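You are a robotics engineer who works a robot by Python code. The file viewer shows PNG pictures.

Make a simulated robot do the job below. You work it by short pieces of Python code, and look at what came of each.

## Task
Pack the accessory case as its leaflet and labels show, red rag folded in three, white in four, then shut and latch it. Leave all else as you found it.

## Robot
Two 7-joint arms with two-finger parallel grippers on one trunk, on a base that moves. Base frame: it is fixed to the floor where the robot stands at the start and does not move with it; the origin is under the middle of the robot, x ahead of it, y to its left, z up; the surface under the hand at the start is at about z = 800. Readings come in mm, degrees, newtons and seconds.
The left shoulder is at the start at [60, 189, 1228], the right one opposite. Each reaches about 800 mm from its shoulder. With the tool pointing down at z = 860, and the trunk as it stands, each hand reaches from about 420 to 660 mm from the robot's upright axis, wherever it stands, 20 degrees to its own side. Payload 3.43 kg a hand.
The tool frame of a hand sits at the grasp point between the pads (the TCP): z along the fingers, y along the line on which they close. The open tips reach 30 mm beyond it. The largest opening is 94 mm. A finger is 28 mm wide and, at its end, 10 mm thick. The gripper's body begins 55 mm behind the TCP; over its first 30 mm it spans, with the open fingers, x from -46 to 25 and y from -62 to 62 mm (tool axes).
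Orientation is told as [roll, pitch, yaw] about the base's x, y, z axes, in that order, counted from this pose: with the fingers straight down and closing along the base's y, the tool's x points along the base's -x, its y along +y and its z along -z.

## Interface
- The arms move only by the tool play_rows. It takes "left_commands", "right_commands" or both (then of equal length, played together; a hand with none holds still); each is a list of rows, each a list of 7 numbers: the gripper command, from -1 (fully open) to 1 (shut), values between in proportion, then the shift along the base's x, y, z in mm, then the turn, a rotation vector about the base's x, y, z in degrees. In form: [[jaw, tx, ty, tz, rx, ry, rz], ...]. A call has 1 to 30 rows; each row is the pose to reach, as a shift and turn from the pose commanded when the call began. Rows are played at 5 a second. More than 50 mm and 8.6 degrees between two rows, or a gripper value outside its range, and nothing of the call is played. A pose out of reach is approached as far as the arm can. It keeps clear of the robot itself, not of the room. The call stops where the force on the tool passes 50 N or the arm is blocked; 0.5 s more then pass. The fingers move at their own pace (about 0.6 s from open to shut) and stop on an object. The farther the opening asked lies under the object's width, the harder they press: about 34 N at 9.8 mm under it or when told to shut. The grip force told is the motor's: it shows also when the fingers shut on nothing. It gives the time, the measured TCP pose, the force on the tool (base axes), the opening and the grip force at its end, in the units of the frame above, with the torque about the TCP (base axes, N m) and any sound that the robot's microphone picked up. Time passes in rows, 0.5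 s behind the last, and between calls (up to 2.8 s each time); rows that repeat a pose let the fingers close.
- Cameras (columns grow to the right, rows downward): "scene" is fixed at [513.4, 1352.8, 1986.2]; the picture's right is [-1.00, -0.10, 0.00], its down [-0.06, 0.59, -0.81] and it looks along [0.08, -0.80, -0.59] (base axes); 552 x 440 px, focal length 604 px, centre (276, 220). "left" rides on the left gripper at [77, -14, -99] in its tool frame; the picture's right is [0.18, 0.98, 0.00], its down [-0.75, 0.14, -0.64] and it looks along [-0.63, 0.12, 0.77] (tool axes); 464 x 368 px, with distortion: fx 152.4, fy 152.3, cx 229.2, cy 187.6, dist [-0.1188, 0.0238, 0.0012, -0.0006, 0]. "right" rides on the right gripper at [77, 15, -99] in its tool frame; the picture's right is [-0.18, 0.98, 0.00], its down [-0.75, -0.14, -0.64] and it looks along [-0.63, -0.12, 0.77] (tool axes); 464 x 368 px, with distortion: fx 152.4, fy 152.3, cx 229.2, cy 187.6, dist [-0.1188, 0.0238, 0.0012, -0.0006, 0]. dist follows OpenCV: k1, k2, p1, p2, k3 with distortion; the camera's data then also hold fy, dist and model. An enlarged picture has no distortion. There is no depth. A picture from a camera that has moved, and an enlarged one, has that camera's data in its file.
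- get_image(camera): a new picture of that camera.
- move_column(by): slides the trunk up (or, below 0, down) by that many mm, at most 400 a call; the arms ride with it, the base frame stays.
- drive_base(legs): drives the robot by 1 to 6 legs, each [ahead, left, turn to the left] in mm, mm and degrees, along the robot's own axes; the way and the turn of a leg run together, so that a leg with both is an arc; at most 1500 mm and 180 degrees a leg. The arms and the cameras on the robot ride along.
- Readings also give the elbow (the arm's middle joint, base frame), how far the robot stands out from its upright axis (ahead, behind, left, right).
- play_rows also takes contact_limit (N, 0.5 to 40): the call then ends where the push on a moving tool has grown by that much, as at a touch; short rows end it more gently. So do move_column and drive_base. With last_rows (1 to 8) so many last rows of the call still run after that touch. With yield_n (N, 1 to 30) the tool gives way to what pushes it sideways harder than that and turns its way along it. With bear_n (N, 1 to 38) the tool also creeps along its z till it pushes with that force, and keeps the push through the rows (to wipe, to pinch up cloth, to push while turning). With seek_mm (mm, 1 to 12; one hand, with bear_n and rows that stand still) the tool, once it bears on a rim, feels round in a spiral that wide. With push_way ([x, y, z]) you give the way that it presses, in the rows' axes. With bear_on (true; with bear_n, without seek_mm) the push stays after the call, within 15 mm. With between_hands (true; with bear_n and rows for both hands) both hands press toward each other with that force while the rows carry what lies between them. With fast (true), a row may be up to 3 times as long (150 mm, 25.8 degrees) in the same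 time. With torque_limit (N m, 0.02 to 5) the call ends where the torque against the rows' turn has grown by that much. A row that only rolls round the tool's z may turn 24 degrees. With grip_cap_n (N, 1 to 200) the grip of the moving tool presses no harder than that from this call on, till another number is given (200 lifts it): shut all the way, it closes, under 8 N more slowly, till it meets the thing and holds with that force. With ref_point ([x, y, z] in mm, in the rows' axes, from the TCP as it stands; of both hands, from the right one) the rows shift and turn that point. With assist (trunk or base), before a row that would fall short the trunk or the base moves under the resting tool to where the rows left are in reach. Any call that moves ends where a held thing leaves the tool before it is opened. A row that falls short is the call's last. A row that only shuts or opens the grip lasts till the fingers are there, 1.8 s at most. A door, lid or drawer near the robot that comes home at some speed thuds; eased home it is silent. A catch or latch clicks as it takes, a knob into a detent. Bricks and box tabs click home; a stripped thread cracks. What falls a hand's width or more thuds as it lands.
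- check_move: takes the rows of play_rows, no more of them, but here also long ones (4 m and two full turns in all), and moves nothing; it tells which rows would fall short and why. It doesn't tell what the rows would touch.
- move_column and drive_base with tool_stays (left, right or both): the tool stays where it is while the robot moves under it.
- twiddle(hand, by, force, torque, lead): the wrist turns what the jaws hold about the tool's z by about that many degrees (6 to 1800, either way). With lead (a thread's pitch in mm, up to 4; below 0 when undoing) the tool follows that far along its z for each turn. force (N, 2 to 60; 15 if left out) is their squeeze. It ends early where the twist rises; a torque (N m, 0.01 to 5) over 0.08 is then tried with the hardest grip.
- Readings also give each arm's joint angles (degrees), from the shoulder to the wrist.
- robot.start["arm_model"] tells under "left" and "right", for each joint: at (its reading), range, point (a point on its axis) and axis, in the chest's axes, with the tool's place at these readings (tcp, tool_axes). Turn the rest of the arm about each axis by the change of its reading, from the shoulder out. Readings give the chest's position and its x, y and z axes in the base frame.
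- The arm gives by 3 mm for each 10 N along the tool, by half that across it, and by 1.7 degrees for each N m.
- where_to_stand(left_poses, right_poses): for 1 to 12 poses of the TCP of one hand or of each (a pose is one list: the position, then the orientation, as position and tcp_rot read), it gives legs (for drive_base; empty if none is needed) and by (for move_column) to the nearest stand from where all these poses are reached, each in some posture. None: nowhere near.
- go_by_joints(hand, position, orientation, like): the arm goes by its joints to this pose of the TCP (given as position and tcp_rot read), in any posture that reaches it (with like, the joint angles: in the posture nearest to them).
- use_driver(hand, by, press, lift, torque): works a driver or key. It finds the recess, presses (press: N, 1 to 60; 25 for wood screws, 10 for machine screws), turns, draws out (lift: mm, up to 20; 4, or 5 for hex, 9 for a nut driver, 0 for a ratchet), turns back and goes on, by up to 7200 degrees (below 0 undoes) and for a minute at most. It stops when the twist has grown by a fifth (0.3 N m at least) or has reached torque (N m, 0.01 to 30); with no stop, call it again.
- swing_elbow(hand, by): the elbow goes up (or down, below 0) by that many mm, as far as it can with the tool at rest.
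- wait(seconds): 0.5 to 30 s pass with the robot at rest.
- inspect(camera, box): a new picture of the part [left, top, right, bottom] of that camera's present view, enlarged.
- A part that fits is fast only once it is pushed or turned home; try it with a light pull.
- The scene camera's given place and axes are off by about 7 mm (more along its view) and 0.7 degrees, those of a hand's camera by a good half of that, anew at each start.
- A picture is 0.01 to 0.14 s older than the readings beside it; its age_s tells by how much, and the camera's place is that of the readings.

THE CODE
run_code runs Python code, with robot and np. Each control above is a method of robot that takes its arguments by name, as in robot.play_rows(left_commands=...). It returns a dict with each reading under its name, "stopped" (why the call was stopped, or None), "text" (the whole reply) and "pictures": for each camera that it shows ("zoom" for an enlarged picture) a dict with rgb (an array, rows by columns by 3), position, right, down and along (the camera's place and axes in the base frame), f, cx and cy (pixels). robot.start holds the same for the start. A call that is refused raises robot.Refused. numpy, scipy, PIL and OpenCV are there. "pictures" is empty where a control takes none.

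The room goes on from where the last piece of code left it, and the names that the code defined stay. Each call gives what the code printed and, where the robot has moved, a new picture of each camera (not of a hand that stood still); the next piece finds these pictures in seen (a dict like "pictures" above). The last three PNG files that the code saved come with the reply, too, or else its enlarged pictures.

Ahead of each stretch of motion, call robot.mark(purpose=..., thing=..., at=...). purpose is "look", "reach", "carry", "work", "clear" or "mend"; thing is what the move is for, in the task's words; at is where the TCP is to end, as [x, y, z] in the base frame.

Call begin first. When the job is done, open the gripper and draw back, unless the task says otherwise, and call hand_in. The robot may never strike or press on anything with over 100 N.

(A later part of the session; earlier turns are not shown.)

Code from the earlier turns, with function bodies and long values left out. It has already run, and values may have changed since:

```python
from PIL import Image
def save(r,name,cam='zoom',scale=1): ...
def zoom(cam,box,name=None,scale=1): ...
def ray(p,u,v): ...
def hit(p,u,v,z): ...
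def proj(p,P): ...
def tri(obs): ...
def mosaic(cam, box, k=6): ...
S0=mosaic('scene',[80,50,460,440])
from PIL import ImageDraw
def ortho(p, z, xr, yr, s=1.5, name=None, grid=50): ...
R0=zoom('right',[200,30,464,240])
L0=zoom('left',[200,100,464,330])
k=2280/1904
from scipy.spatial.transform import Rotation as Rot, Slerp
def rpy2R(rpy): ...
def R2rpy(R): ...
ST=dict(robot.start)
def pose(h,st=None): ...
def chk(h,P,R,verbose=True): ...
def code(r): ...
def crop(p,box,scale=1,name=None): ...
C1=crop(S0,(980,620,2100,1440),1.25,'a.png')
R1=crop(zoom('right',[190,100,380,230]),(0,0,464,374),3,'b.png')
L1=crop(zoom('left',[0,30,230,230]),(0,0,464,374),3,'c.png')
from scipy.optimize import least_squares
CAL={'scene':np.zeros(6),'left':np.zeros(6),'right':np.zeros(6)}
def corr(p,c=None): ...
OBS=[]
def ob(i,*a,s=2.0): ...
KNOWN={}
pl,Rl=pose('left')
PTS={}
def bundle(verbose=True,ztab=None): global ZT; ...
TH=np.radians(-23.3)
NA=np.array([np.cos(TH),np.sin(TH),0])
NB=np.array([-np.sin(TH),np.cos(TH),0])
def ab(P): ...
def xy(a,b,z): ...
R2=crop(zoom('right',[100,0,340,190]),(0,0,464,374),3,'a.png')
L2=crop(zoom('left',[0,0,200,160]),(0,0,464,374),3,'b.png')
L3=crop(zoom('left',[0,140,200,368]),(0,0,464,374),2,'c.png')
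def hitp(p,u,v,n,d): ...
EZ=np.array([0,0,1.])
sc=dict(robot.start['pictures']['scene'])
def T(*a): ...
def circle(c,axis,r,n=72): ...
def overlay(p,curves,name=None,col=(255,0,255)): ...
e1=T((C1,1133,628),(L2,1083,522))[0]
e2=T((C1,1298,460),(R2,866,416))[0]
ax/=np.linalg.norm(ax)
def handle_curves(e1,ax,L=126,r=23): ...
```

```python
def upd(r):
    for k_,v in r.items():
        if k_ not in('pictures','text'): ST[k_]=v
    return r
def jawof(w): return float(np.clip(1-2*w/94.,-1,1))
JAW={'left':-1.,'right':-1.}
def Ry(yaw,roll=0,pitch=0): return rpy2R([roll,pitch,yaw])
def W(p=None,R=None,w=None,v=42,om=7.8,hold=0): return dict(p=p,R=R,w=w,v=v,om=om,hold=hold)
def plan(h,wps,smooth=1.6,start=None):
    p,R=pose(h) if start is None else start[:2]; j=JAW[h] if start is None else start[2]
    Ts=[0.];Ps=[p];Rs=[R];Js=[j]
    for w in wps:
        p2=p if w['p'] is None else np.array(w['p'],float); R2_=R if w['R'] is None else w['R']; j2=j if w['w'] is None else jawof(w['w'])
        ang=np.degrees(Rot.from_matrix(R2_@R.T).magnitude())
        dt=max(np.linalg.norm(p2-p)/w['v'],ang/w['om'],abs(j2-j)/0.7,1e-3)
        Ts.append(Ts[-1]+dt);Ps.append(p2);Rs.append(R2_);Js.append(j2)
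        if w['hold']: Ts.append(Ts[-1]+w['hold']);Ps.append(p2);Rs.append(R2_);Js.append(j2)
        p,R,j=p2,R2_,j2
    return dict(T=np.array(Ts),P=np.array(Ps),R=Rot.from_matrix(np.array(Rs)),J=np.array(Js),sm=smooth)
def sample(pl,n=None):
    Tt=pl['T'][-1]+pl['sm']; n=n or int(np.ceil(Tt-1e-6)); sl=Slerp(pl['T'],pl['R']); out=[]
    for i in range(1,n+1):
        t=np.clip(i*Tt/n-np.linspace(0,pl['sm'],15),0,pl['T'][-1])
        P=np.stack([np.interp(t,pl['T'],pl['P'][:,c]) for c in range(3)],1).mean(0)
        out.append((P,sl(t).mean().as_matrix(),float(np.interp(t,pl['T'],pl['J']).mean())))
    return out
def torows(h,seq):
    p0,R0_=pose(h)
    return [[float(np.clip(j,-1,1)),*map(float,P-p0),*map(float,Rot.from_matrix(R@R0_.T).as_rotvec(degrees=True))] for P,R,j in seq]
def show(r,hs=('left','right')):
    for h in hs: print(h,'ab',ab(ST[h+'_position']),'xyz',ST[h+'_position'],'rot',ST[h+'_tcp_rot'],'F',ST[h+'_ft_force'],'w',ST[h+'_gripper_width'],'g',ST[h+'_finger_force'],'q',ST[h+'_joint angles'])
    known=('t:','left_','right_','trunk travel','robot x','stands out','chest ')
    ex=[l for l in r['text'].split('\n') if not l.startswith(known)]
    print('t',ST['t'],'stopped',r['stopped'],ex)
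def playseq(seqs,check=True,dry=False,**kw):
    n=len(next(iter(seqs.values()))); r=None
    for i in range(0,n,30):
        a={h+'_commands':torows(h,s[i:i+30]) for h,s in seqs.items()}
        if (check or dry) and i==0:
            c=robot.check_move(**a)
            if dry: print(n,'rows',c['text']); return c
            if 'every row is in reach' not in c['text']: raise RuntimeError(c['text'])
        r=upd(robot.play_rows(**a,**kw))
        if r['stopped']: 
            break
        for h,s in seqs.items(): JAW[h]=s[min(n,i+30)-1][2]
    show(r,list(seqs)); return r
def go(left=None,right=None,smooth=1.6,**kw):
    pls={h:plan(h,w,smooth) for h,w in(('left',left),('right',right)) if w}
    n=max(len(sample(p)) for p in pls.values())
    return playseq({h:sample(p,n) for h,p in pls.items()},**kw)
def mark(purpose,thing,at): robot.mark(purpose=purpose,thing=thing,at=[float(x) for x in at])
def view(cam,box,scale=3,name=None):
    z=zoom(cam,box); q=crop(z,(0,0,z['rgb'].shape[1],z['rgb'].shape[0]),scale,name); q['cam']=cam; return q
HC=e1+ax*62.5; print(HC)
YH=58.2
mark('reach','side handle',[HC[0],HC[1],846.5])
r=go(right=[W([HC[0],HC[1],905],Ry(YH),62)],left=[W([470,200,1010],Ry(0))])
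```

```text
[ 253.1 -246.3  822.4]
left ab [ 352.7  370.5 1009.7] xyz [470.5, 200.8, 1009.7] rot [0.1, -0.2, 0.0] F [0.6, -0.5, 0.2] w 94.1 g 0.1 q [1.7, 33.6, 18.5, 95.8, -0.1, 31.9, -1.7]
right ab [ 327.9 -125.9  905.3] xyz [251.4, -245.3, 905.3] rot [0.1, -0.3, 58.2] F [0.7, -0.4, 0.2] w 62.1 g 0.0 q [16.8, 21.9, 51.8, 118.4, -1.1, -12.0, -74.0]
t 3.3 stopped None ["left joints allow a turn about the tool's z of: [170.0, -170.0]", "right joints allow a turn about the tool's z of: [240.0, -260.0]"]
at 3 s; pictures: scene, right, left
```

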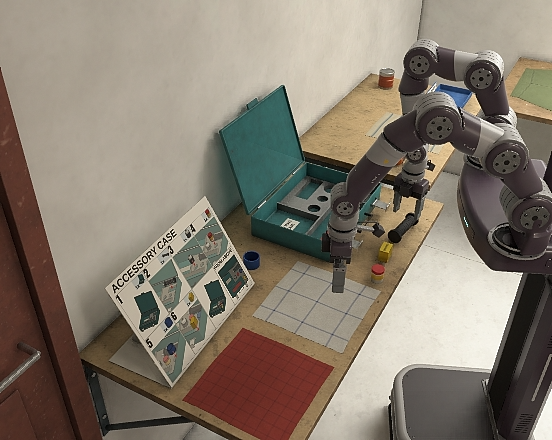

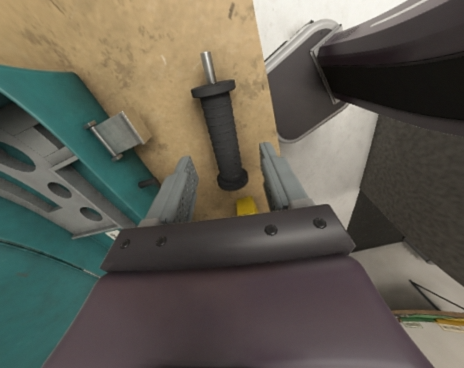

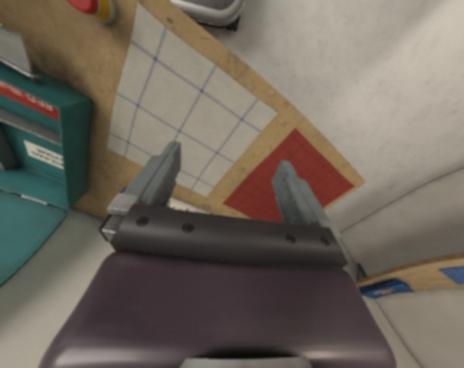

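```python
R3=view('right',[120,40,330,220],3)
overlay(R3,handle_curves(e1,ax,125,22.5),'a.png')
pr,Rr=pose('right')
tips=[pr+np.array([[x,y,30] for x,y in[(-14,s*31),(14,s*31),(14,s*41),(-14,s*41),(-14,s*31)]])@Rr.T for s in(1,-1)]
overlay(R3,handle_curves(e1,ax,125,22.5)+tips,'a.png')
Sz=view('scene',[370,150,450,250],2)
overlay(Sz,tips+handle_curves(e1,ax,125,22.5),'b.png')
L4=view('left',[0,100,200,260],2,'c.png')
```

```text
at 3 s; pictures: a.png, b.png, c.png
```

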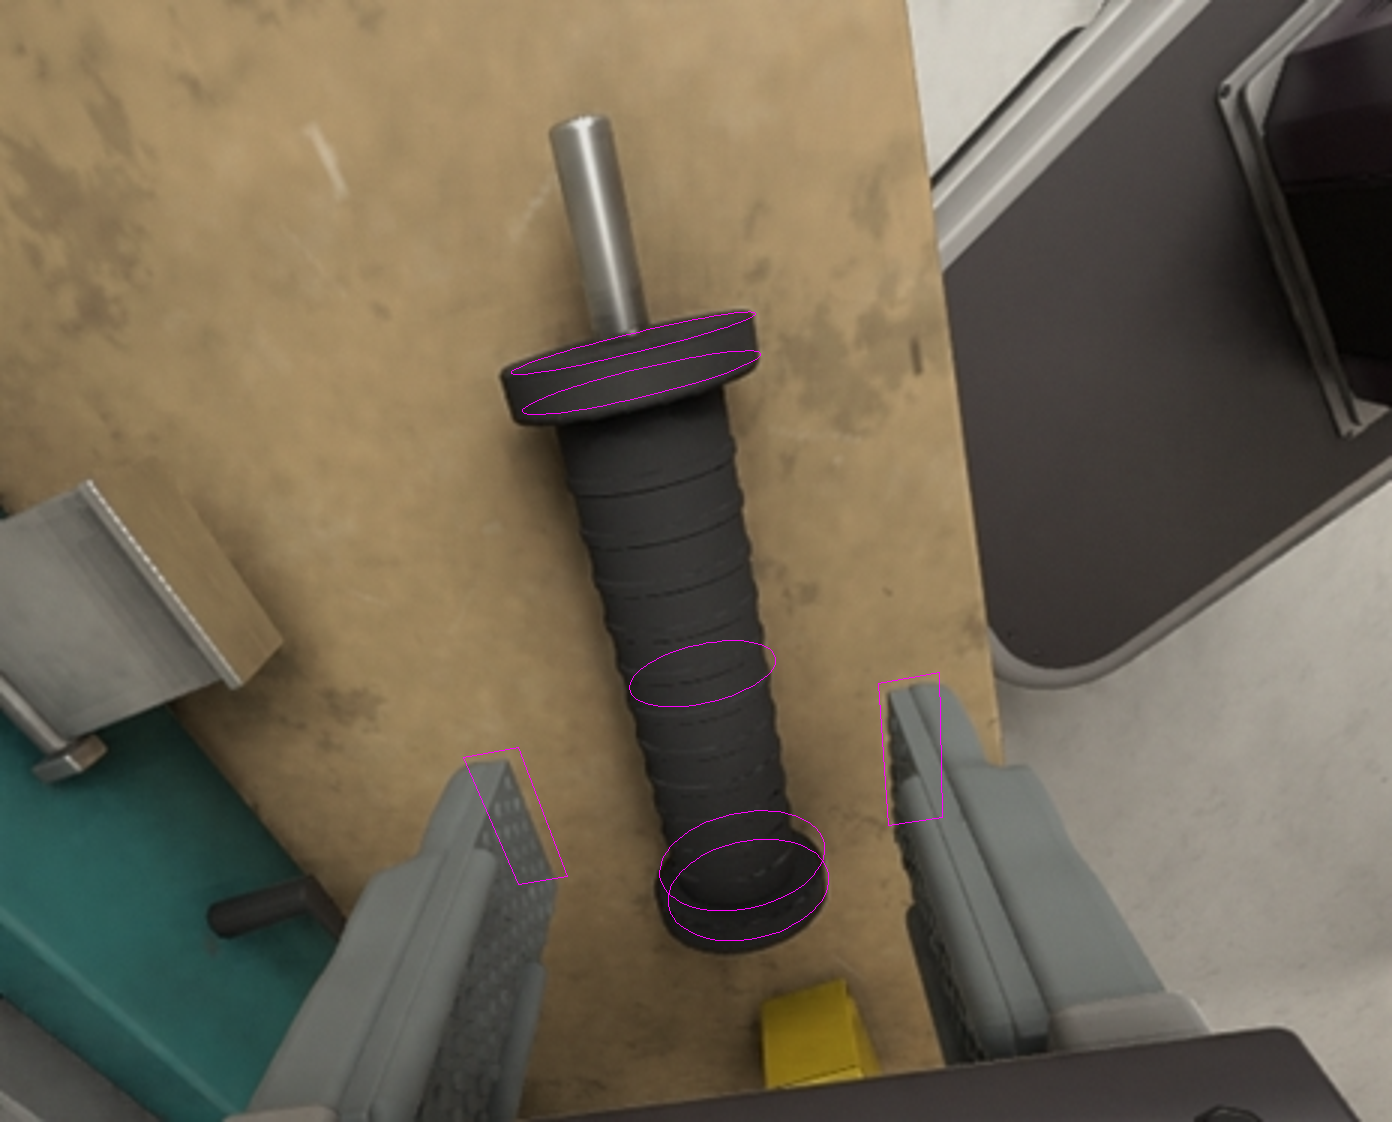

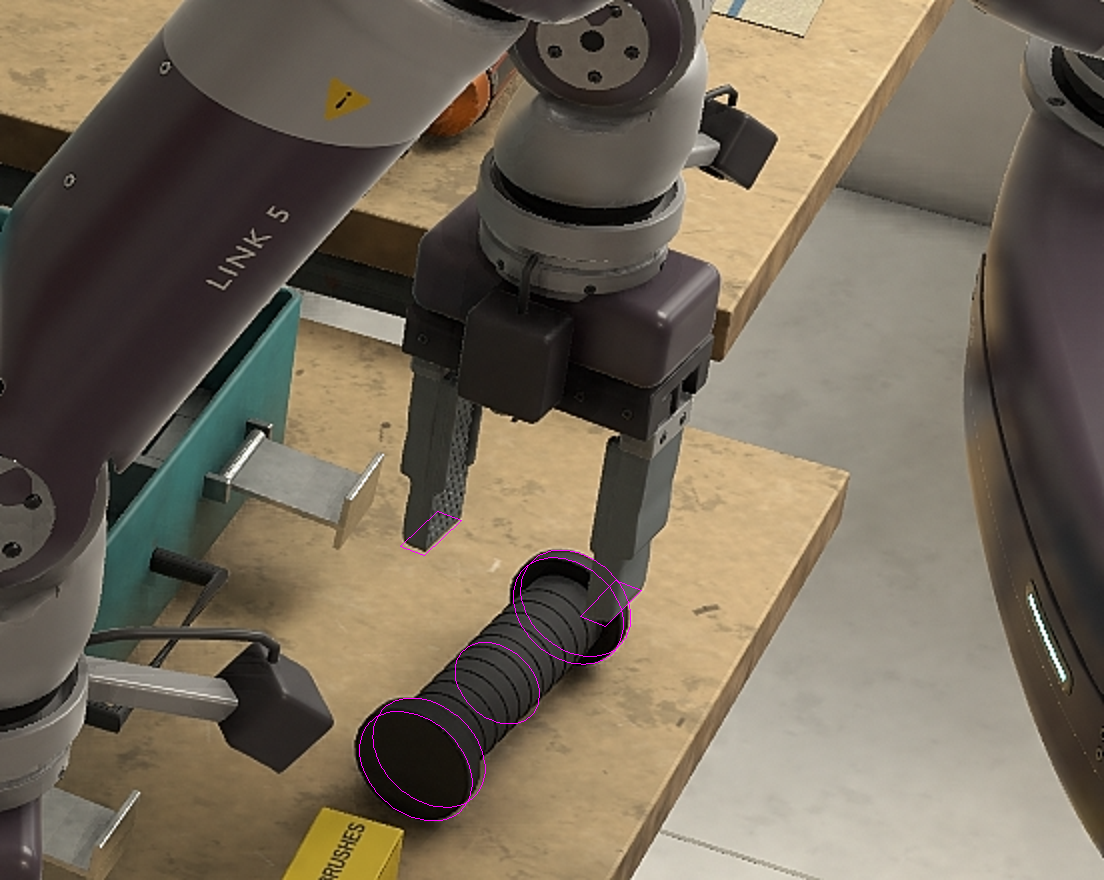

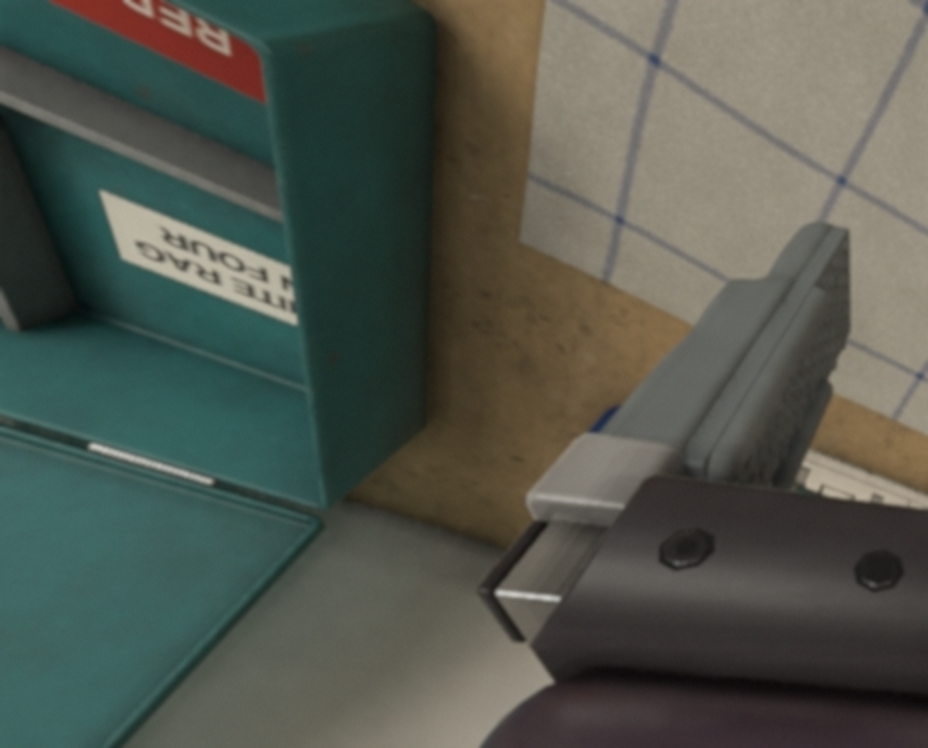

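```python
mark('reach','side handle',[HC[0],HC[1],846.5])
r=go(right=[W([HC[0],HC[1]+.3,846.5],Ry(YH),56,v=25)])
r=go(right=[W(w=0)],smooth=0.5)
G1=pose('right')
R4=view('right',[120,0,330,220],2,'a.png')
```

```text
right ab [ 332.2 -126.   847.4] xyz [255.3, -247.1, 847.4] rot [-0.3, 0.0, 58.3] F [-0.1, 0.6, 0.0] w 56.0 g 0.0 q [16.5, 33.9, 55.8, 107.3, 0.2, -17.4, -75.0]
t 5.2 stopped None ["right joints allow a turn about the tool's z of: [240.0, -90.0]"]
right ab [ 332.6 -125.7  847.8] xyz [255.8, -247.0, 847.8] rot [0.0, 0.0, 58.3] F [-1.1, 0.1, 0.6] w 30.2 g 34.1 q [16.5, 33.9, 55.7, 107.3, 0.1, -17.0, -74.8]
t 6.7 stopped None ["right joints allow a turn about the tool's z of: [240.0, -90.0]"]
at 7 s; pictures: scene, right, a.png
```

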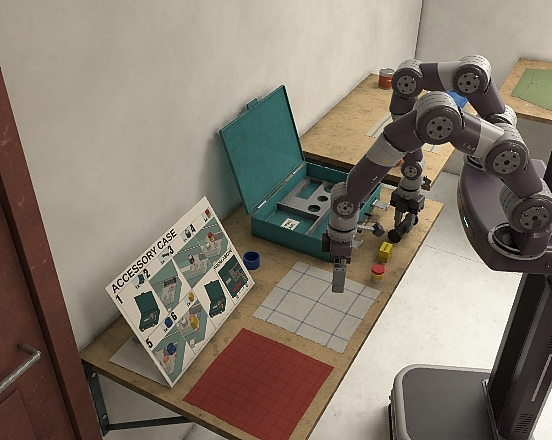

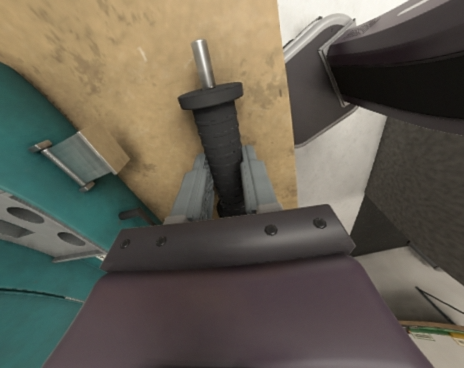

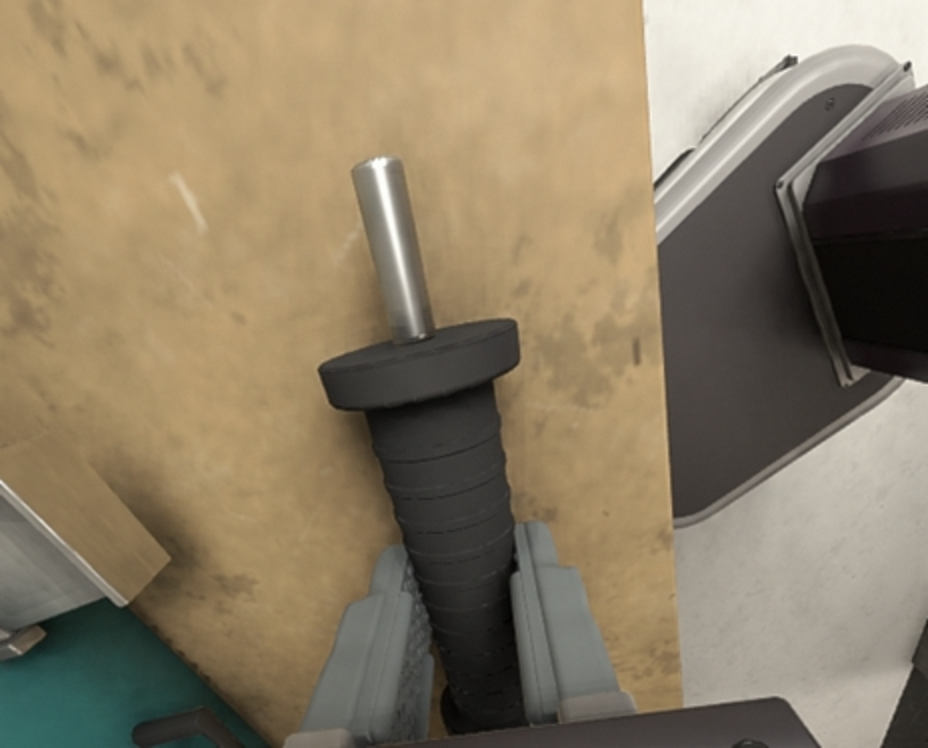

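```python
CMD={'left':pose('left'),'right':(np.array([255.3,-247.0,847.2]),Ry(YH))}
_pose=pose
def plan_start(h): return (*CMD[h],JAW[h])
def torows(h,seq):
    p0,R0_=CMD[h]
    return [[float(np.clip(j,-1,1)),*map(float,P-p0),*map(float,Rot.from_matrix(R@R0_.T).as_rotvec(degrees=True))] for P,R,j in seq]
def playseq(seqs,check=True,dry=False,**kw):
    n=len(next(iter(seqs.values()))); r=None
    for i in range(0,n,30):
        a={h+'_commands':torows(h,s[i:i+30]) for h,s in seqs.items()}
        if (check or dry) and i==0:
            c=robot.check_move(**a)
            if dry: print(n,'rows',c['text']); return c
            if 'every row is in reach' not in c['text']: raise RuntimeError(c['text'])
        r=upd(robot.play_rows(**a,**kw))
        free=r['stopped'] or any(k_ in kw for k_ in('bear_n','yield_n','assist'))
        for h,s in seqs.items():
            last=s[min(n,i+30)-1]
            if free or np.linalg.norm(last[0]-pose(h)[0])>6: CMD[h]=pose(h)
            else: CMD[h]=(last[0],last[1])
            JAW[h]=last[2]
        if r['stopped']: break
    show(r,list(seqs)); return r
def go(left=None,right=None,smooth=1.6,**kw):
    pls={h:plan(h,w,smooth,plan_start(h)) for h,w in(('left',left),('right',right)) if w}
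    n=max(len(sample(p)) for p in pls.values())
    return playseq({h:sample(p,n) for h,p in pls.items()},**kw)
def drive_to(a,b,heading,**kw):
    x,y,th=ST['robot x, y, heading']; P=xy(a,b,0)[:2]-[x,y]
    print('from',ab([x,y,0]),th)
    d=heading-th
    # a leg is an arc: chord = turn by d/2, shortened by sinc
    c=np.radians(th+d/2); f=np.sinc(np.radians(d)/2/np.pi)
    leg=[float((P[0]*np.cos(c)+P[1]*np.sin(c))/f),float((-P[0]*np.sin(c)+P[1]*np.cos(c))/f),float(d)]
    r=upd(robot.drive_base(legs=[leg],**kw)); 
    for h in CMD: CMD[h]=pose(h)
    x,y,th=ST['robot x, y, heading']; print('leg',leg,'base now',ab([x,y,0]),th); show(r); return r
YB=-23.3
mark('carry','side handle',xy(699.5,-183,853))
r=go(right=[W([255,-247,915],v=30),W([330,-210,960],Ry(0)),W([490,-143,960],Ry(-90))])
```

```text
right ab [504.2  63.6 960. ] xyz [488.2, -141.0, 960.0] rot [-0.4, 0.2, -90.0] F [0.2, 0.5, -1.3] w 30.2 g 34.8 q [-6.2, 57.6, -8.2, 103.7, 0.4, 27.2, 95.9]
t 12.4 stopped None ["right joints allow a turn about the tool's z of: [70.0, -270.0]"]
at 12 s; pictures: scene, right
```

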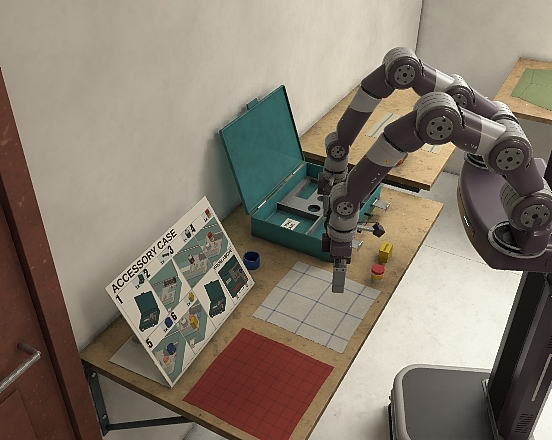

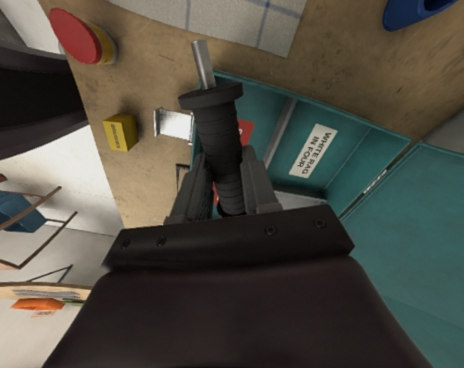

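```python
R5=view('right',[300,0,464,150],2,'a.png')
R6=view('right',[120,0,420,240],3,'b.png')
```

```text
at 12 s; pictures: a.png, b.png
```

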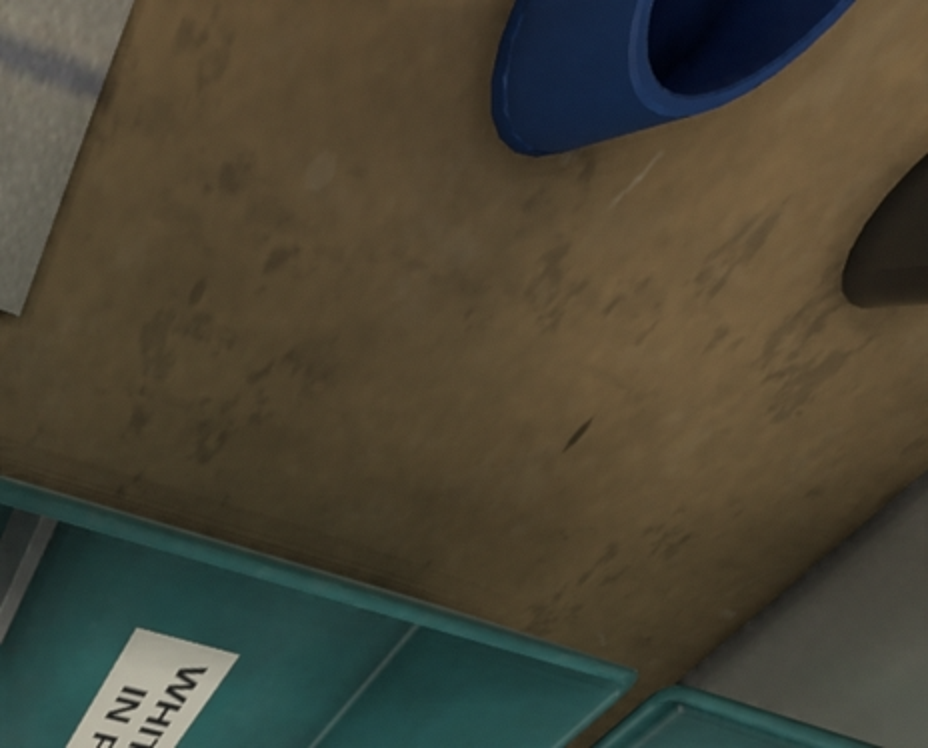

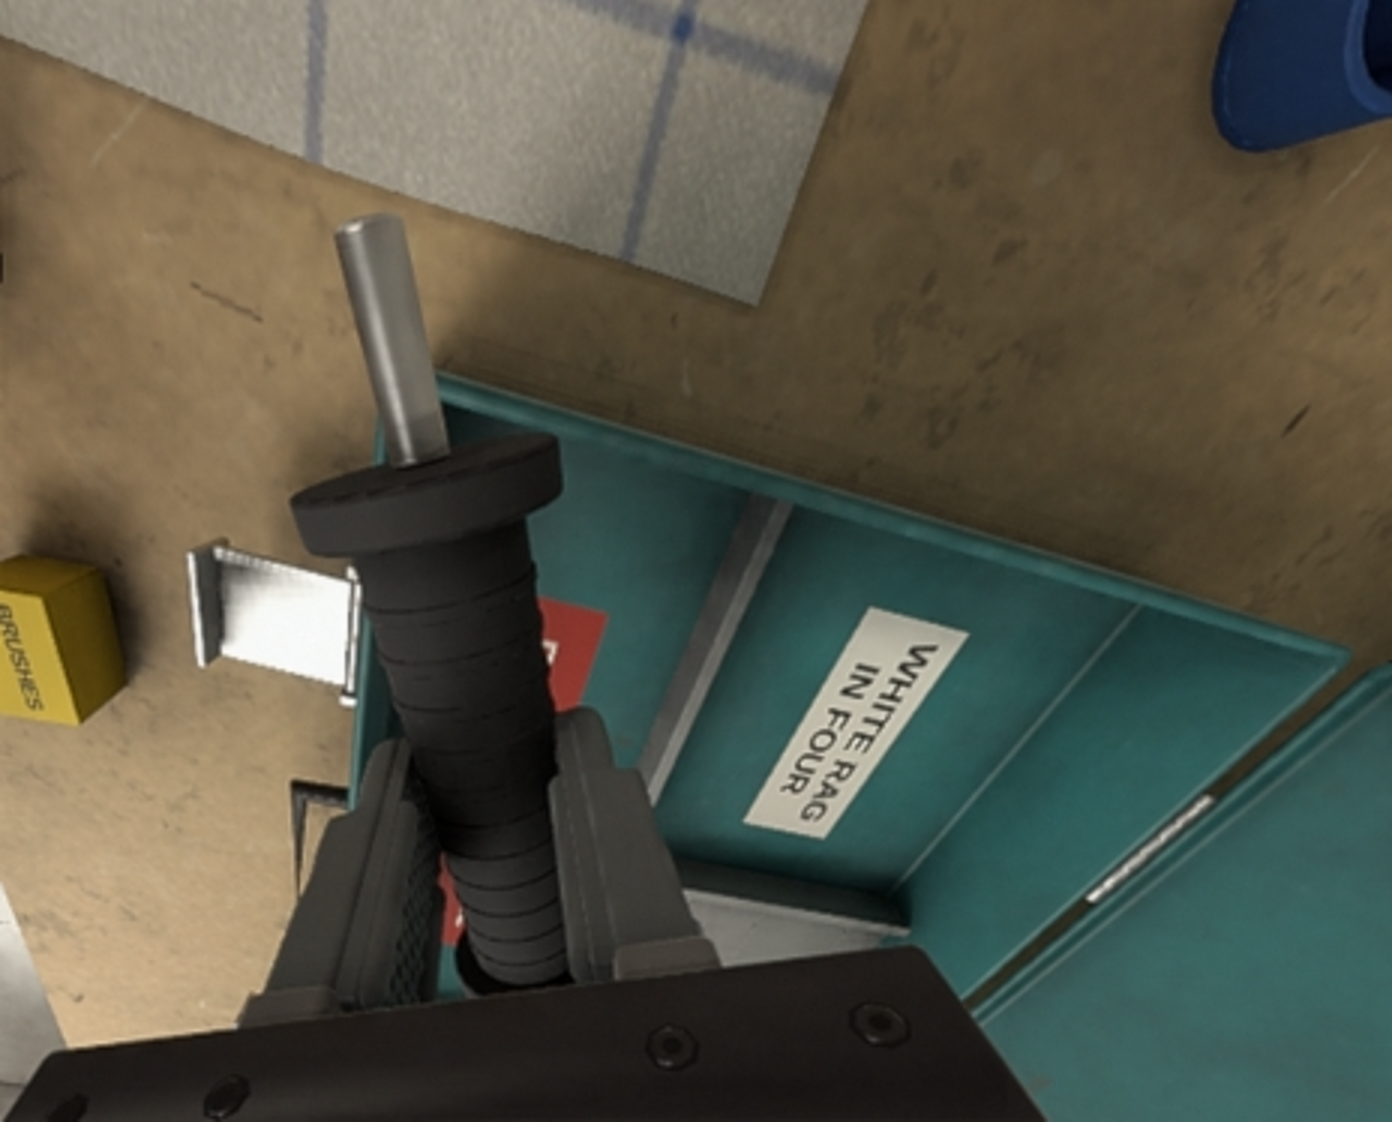

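```python
def Hz(p,u,v,z=800.5): return hitp(p,u,v,EZ,z)
for u,v in[(843,280),(865,305),(850,255),(492,100),(530,155)]: print(ab(Hz(R5,u,v)))
print(T((R6,757,304),(S0,1093*k,1057*k),(L4,521,241)))
print(T((R6,870,607),(L4,0,0))[2])
for u,v in[(870,607),(969,633),(825,838),(745,822)]: print('label',ab(Hz(R6,u,v,806)))
for u,v in[(334,487),(423,514)]: print('label',ab(Hz(C1,u,v,806)))
print('saw rim',ab(Hz(C1,62,769,838)),ab(Hz(C1,0,769,838)),ab(Hz(C1,124,769,838)), ab(Hz(C1,62,875)))
```

```text
[796.9 230.3 800.5]
[810.2 227.8 800.5]
[792.3 234.5 800.5]
[665.1 235.3 800.5]
[683.9 230.  800.5]
(array([582.5, -66.1, 805.7]), array([561.1, 169.7, 805.7]), [2.5, 0.1, 2.6])
[52.2, 52.2]
label [648.8 100.4 806. ]
label [694.4 100.1 806. ]
label [693.7  -6.3 806. ]
label [648.4  -6.  806. ]
label [692.6 -11.7 806. ]
label [648.5 -12.6 806. ]
saw rim [677.2 250.6 838. ] [698.9 262.5 838. ] [655.5 238.6 838. ] [667.2 269.2 800.5]
at 12 s; pictures: none, as the robot has not moved
```

```python
print([hitp(sc,u,v,np.array([0,1.,0]),y) for (u,v) in[(506,300),(480,380)] for y in(0,70)])
mark('carry','side handle',xy(699.5,-183,853))
r=drive_to(212,0,YB)
```

```text
[array([-31.9,   0. , 761.7]), array([ -3.6,  70. , 825.2]), array([-27.1,   0. , 403.5]), array([  0.9,  70. , 485.5])]
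from [ 1.1 -0.1  0. ] -0.1
leg [208.0074409041455, -42.63234398993519, -23.2] base now [214.8  -1.    0. ] -23.5
left ab [ 682.4  200.4 1009.5] xyz [706.0, -85.9, 1009.5] rot [0.1, -0.1, -23.4] F [-0.1, 0.0, 0.0] w 94.1 g 0.1 q [1.7, 31.3, 24.1, 92.3, -0.1, 32.0, -1.6]
right ab [ 699.9 -143.2  960.4] xyz [586.2, -408.4, 960.4] rot [-0.3, 0.2, -113.6] F [-1.2, -1.0, -1.3] w 30.2 g 33.9 q [-6.2, 57.4, -8.2, 104.0, 0.5, 27.0, 95.8]
t 14.7 stopped None []
at 15 s; pictures: scene, right, left
```

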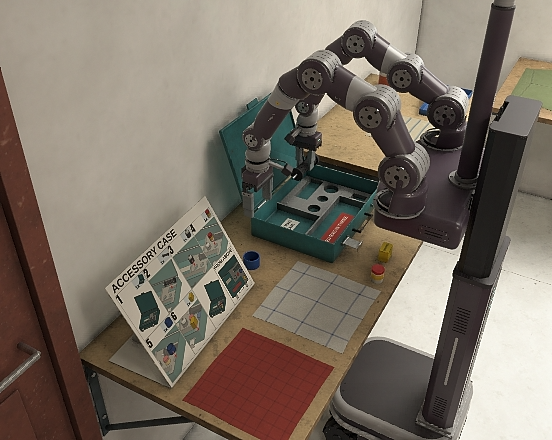

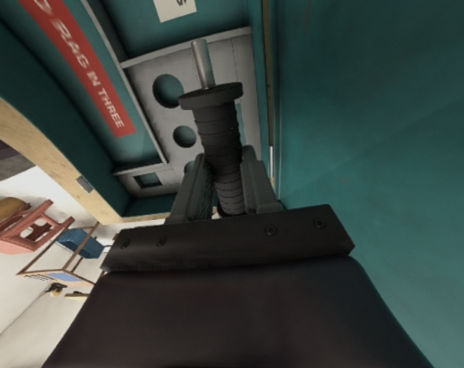

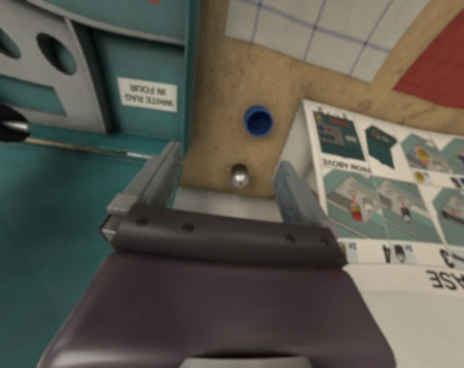

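```python
R7=view('right',[90,0,330,210],3)
L5=view('left',[190,80,330,200],3,'b.png')
L6=view('left',[0,0,200,160],3)
def rect(a0,a1,b0,b1,z): return np.array([xy(a,b,z) for a,b in[(a0,b0),(a0,b1),(a1,b1),(a1,b0),(a0,b0)]])
def model():
    P=PTS
    return [np.array([P[i] for i in('pFL','pFR','pBR','pBL','pFL')]),np.array([P[i] for i in('bFL','bFR','bBR','bBL','bFL')]),circle(P['hChk'],EZ,23),circle(P['hJar'],EZ,19.5),circle(P['hSaw'],EZ,27)]
pr,Rr=pose('right')
# handle in the tool frame (axis along tool x)
hc_t=G1[1].T@(HC-G1[0]); print(hc_t); hc_t[1]=0
axw=Rr[:,0]; hcw=pr+Rr@hc_t
overlay(R7,model()+handle_curves(hcw-62.5*axw,axw,125,22.5),'a.png')
overlay(L6,model()+handle_curves(hcw-62.5*axw,axw,125,22.5),'c.png')
```

```text
[ 0.9  2.7 25.4]
at 15 s; pictures: b.png, a.png, c.png
```

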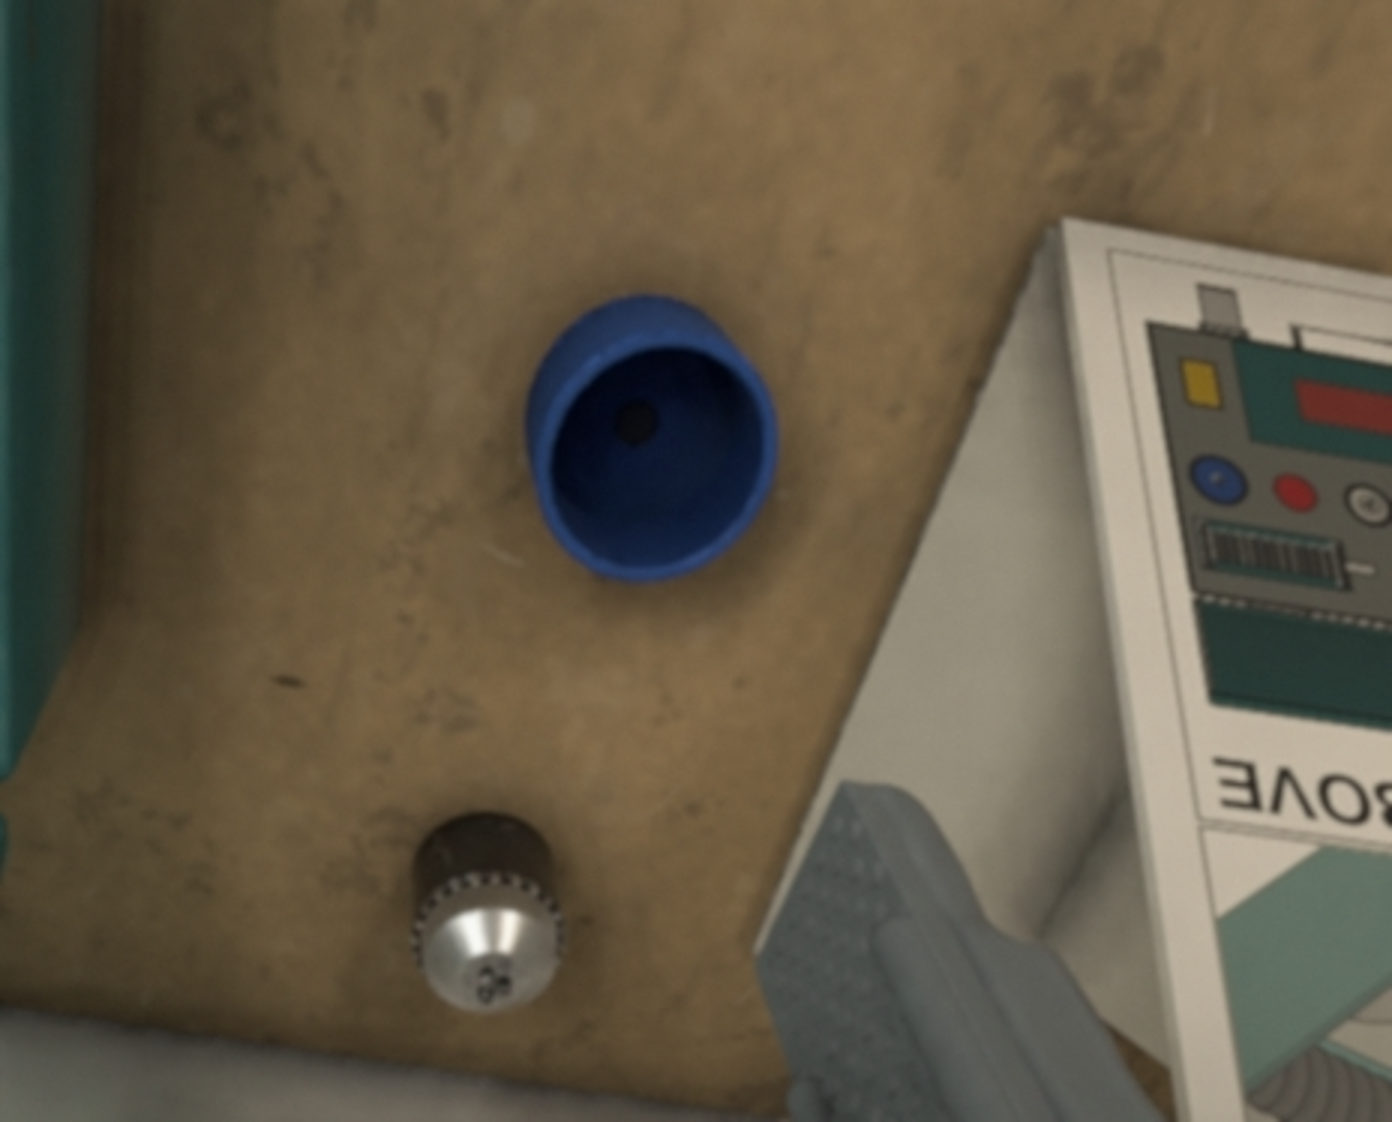

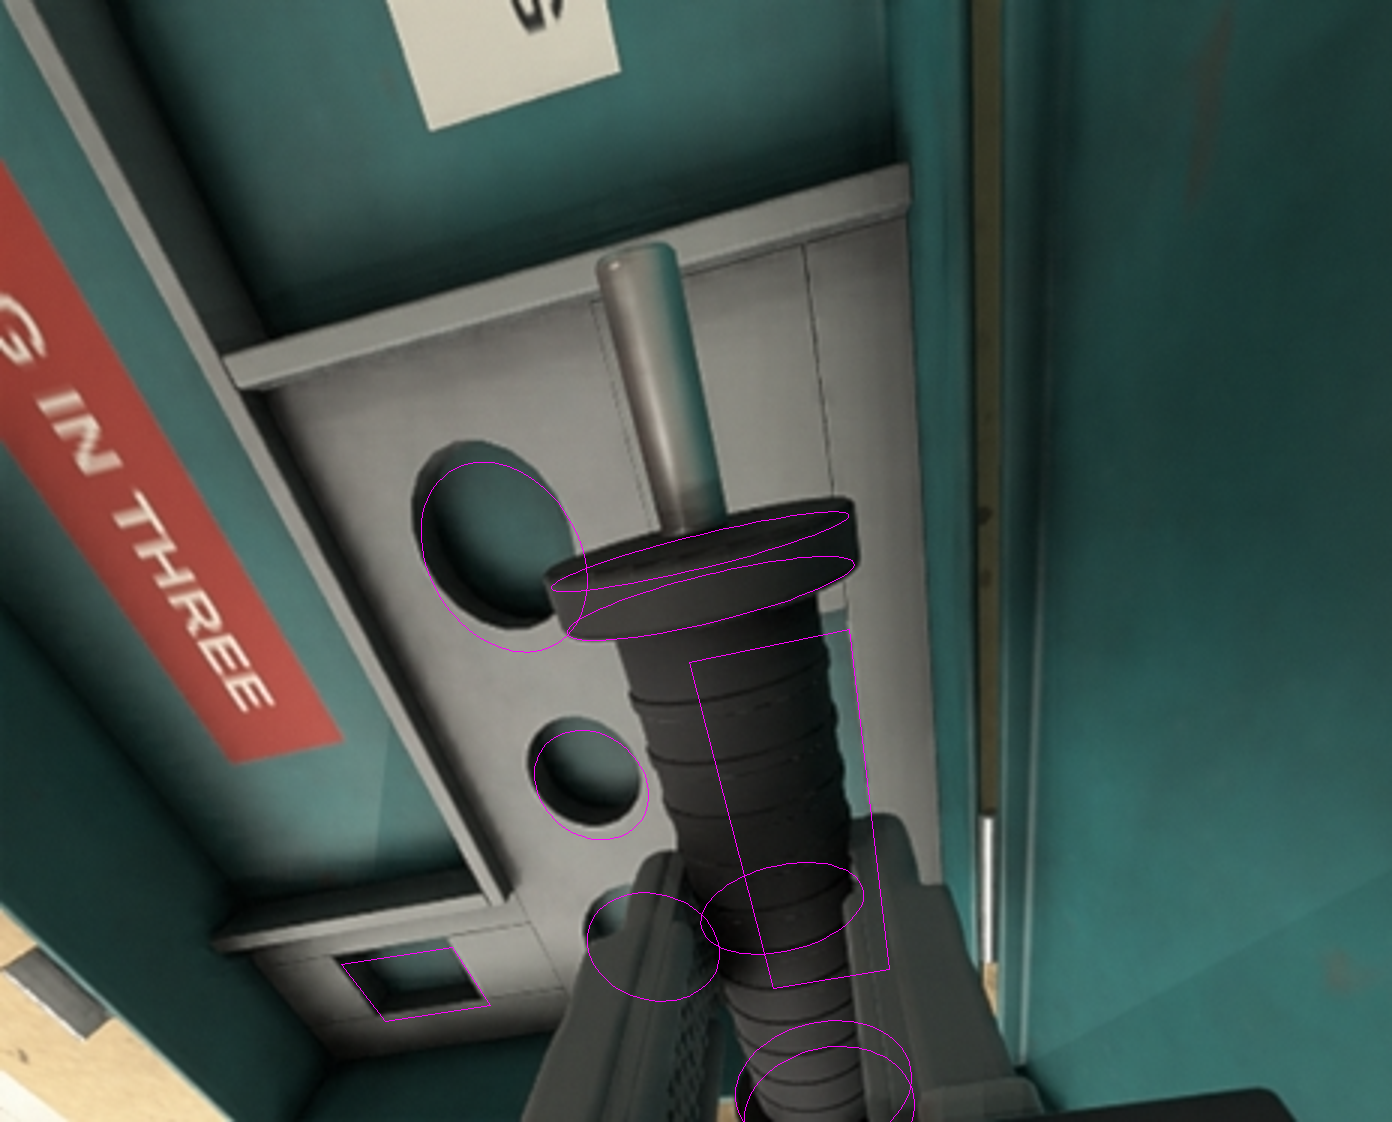

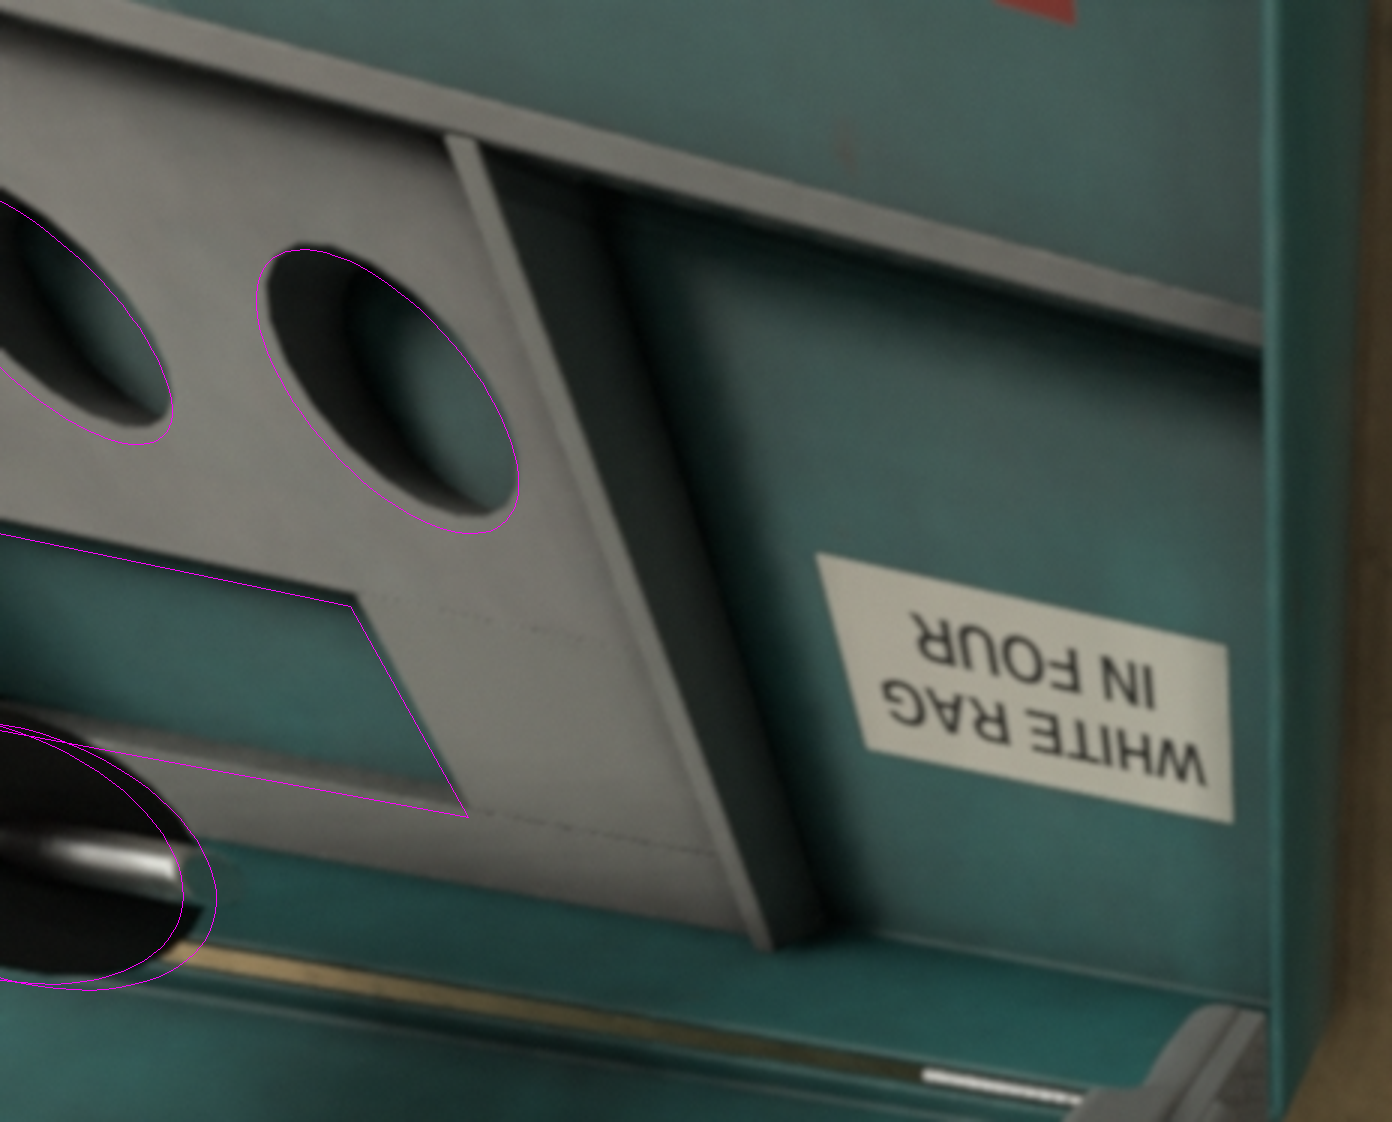

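```python
TOOL={'left':(np.array([77,-14,-99.])),'right':np.array([77,15,-99.])}
def toolpose_of(p):
    # tool pose belonging to a hand picture, through the nominal mount
    s=robot.start['pictures'][p['cam']]; p0,R0_=pose(p['cam'],robot.start)
    M0=np.stack([s['right'],s['down'],s['along']],1); M=np.stack([p['right'],p['down'],p['along']],1)
    R=Rot.from_matrix(M@np.linalg.inv(M0)@R0_).as_matrix()
    return np.array(p['position'])-R@(R0_.T@(s['position']-p0)),R
TIP=[(R3,508,760,1,-62.1),(R3,890,690,1,62.1),(R3,556,890,-1,-62.1),(L5,843,783,1,94.1),(L5,757,955,-1,94.1),(L1,1090,668,1,-94.1),(R1,585,428,1,94.2),(R2,467,958,1,-94.2),(R2,520,1070,-1,-94.2),(L4,849,229,1,-94.1),(L4,851,335,-1,-94.1),(R1,579,597,-1,94.2)]
NU={}
def pkey(p): return (p['cam'],)+tuple(np.round(p['position'],1))+tuple(np.round(p['along'],3))
def corr(p,c=None,nu=True):
    c=(CAL[p['cam']]+(NU.get(pkey(p),0) if nu else 0)) if c is None else c
    M=np.stack([p['right'],p['down'],p['along']],1).astype(float)
    U,_,Vt=np.linalg.svd(M);M=U@Vt
    q=dict(p); q['position']=np.array(p['position'])+M@c[:3]
    M2=M@Rot.from_rotvec(c[3:],degrees=True).as_matrix()
    q['right'],q['down'],q['along']=M2.T
    return q
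def bundle(verbose=True,ztab=None):
    global ZT,TIPXZ
    ids=sorted({o[0] for o in OBS if o[0] not in KNOWN}); cams=['scene','left','right']
    keys=sorted({pkey(o[1]) for o in OBS if o[1]['cam']!='scene'})
    x0=[*np.concatenate([CAL[c] for c in cams]),ZT,12.5,29.5]
    kx={q:21+6*n for n,q in enumerate(keys)}
    for q in keys: x0+=list(NU.get(q,np.zeros(6)))
    for i in ids:
        if i not in PTS:
            oo=[(corr(p),u,v) for j,p,u,v,s in OBS if j==i]
            PTS[i]=tri(oo)[0] if len(oo)>1 else hit(*oo[0],801)
    ix={i:len(x0)+3*n for n,i in enumerate(ids)}
    for i in ids: x0+=list(PTS[i])
    groups={}
    for o in OBS: groups.setdefault(id(o[1]),[]).append(o)
    tp=[toolpose_of(t[0]) for t in TIP]
    def f(x,detail=False):
        r=[];D=[]
        for g in groups.values():
            p=g[0][1]; c=cams.index(p['cam']); cc=x[6*c:6*c+6].copy()
            if c: cc+=x[kx[pkey(p)]:kx[pkey(p)]+6]
            q=corr(p,cc)
            X=np.array([KNOWN[o[0]] if o[0] in KNOWN else x[ix[o[0]]:ix[o[0]]+3] for o in g])
            e=(proj(q,X)-np.array([[o[2],o[3]] for o in g]))
            if detail: D+=[(o[0],p['cam'],ee) for o,ee in zip(g,e)]
            r.append((e/np.array([o[4] for o in g])[:,None]).ravel())
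        for (p,u,v,sx,w),(tp0,tR) in zip(TIP,tp):
            c=cams.index(p['cam']); e=proj(corr(p,x[6*c:6*c+6]),tp0+tR@np.array([sx*x[19],w/2,x[20]]))[0]-[u,v]
            r.append(e/(p['f']*0.004)); D.append(('tip',p['cam'],e))
        r.append([(x[19]-12.5)/1.5,(x[20]-29.5)/.5])
        for c,(sp,sa) in enumerate([(5,.5),(2.5,.3),(2.5,.3)]): r+=[x[6*c:6*c+3]/sp,x[6*c+3:6*c+6]/sa]
        for q in keys: r+=[x[kx[q]:kx[q]+3]/.7,x[kx[q]+3:kx[q]+6]/.15]
        r.append(np.array([(x[ix[i]+2]-x[18]-1.5)/1.5 for i in ids if i.startswith('T_')]))
        if ztab is not None: r.append([(x[18]-ztab)/0.3])
        return D if detail else np.concatenate(r)
    s=least_squares(f,np.array(x0),loss='soft_l1',max_nfev=40)
    for c,n in enumerate(cams): CAL[n]=s.x[6*c:6*c+6]
    for q in keys: NU[q]=s.x[kx[q]:kx[q]+6]
    ZT=s.x[18];TIPXZ=s.x[19:21]
    for i in ids: PTS[i]=s.x[ix[i]:ix[i]+3]
    if verbose:
        print('ZT',ZT,'tip',TIPXZ,{n:np.round(CAL[n],2).tolist() for n in cams})
        print([(a,b,np.round(e,1).tolist()) for a,b,e in f(s.x,True) if np.linalg.norm(e)>4.5])
        for q in keys: print(q[:4],np.round(NU[q],2).tolist())
ob('hChk',(R7,494,534),(L6,393,380),s=3)
ob('hJar',(R7,585,771),s=2)
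ob('pBL',(R7,845,609),(L6,469,806),s=3)
ob('pFL',(L6,356,593),s=3)
ob('bFL',(R7,334,958),s=3);ob('bBL',(R7,449,939));ob('bBR',(R7,484,998));ob('bFR',(R7,377,1014),s=3)
ob('lab',(R7,342,740))
ob('wl1',(R7,431,131),(R6,745,822),(L6,817,552),(C1,423,514),(L4,100,190))
ob('wl2',(R7,621,71),(R6,825,838),(L6,868,749),(C1,334,487),(L4,122,260))
ob('wl3',(R6,870,607),(L6,1227,646));ob('wl4',(R6,969,633),(L6,1233,824))
ob('T_w7',(R6,757,304),(S0,1093*k,1057*k),(L4,521,241))
ob('T_w4',(R6,685,25),(L4,655,60)) if False else None
ob('stud',(C1,1298,460),(R2,866,416),(R3,581,128),s=3)
ob('scr',(L5,289,681),(R5,578,435),(R6,1295,421),s=3)
ob('cBL',(R6,1349,655),(C1,60,472),(L4,325,507),s=4)
ob('leafc',(L5,1063,218),(S0,875*k,1168*k),s=3)
bundle()
for i in PTS: print(i,ab(PTS[i]))
```

```text
ZT 798.7437165837163 tip [13.3 29.3] {'scene': [-0.53, -3.06, 0.02, 0.14, -0.01, -0.2], 'left': [-2.04, 0.07, 2.92, 0.07, 0.11, -0.24], 'right': [1.66, 1.13, 7.34, 0.06, 0.3, 0.21]}
[('tipL0', 'scene', [-0.4, -7.8]), ('hChk', 'right', [-1.6, 7.5]), ('tip', 'right', [-4.7, 2.9]), ('tip', 'right', [3.1, -3.5]), ('tip', 'left', [-0.1, 10.4])]
('left', np.float64(267.9), np.float64(-78.2), np.float64(1101.0)) [-0.07, -0.32, 0.06, 0.11, 0.01, -0.01]
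('left', np.float64(393.2), np.float64(186.4), np.float64(1107.5)) [-0.07, 0.06, -0.04, -0.02, -0.02, -0.01]
('left', np.float64(629.5), np.float64(-67.8), np.float64(1107.9)) [-0.33, 0.11, 0.17, -0.04, -0.0, -0.07]
('right', np.float64(199.3), np.float64(-303.3), np.float64(1005.5)) [-0.09, 0.0, -0.01, 0.0, -0.01, -0.01]
('right', np.float64(207.6), np.float64(-364.9), np.float64(1139.1)) [0.32, 0.21, -0.15, -0.02, 0.14, 0.04]
('right', np.float64(505.1), np.float64(-64.0), np.float64(1059.7)) [-0.32, -0.14, -0.03, 0.03, -0.03, -0.05]
('right', np.float64(631.0), np.float64(-343.4), np.float64(1058.7)) [0.14, 0.11, -0.21, 0.0, -0.04, 0.09]
T_r1 [293.6 492.7 800.7]
T_w1 [292.5 174.7 799.9]
T_w2 [294.9 441.8 799.8]
T_w4 [430.7 210.7 799.1]
T_w6 [341.4 215.6 800. ]
bBL [ 550.1 -199.5  820.4]
bBR [ 550.2 -230.7  820.8]
bFL [ 499.  -199.2  820.3]
bFR [ 499.5 -230.8  820.6]
cBRi [ 750.4 -258.7  869.5]
cFL [465.3 130.1 875.7]
hChk [629.6 -78.8 821.3]
hJar [ 630.2 -145.8  820.7]
hSaw [ 629.5 -215.9  820.4]
jar [322.1 129.6 841.6]
lab [ 545.9 -122.9  806.5]
pBL [ 724.3 -114.2  819.8]
pBR [ 723.5 -243.   821.3]
pFL [ 674.8 -113.8  820.4]
pFR [ 673.7 -243.3  821.5]
yLB [351.3  47.2 837.7]
yLF [321.9  44.4 837.7]
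yRB [353.5  -1.4 838. ]
yRF [324.7  -2.5 837.3]
T_w5 [505.1 245.5 831.6]
T_w7 [563.1 169.8 800.2]
cBL [751.1 128.7 874.7]
leafc [624.6 324.6 804.3]
scr [756.9 183.7 797.8]
stud [ 318.1 -213.7  819.7]
wl1 [646.   -4.6 805.9]
wl2 [691.2  -4.8 805.8]
wl3 [646.7  99.8 805.3]
wl4 [692.5  99.4 804.3]
at 15 s; pictures: none, as the robot has not moved
```

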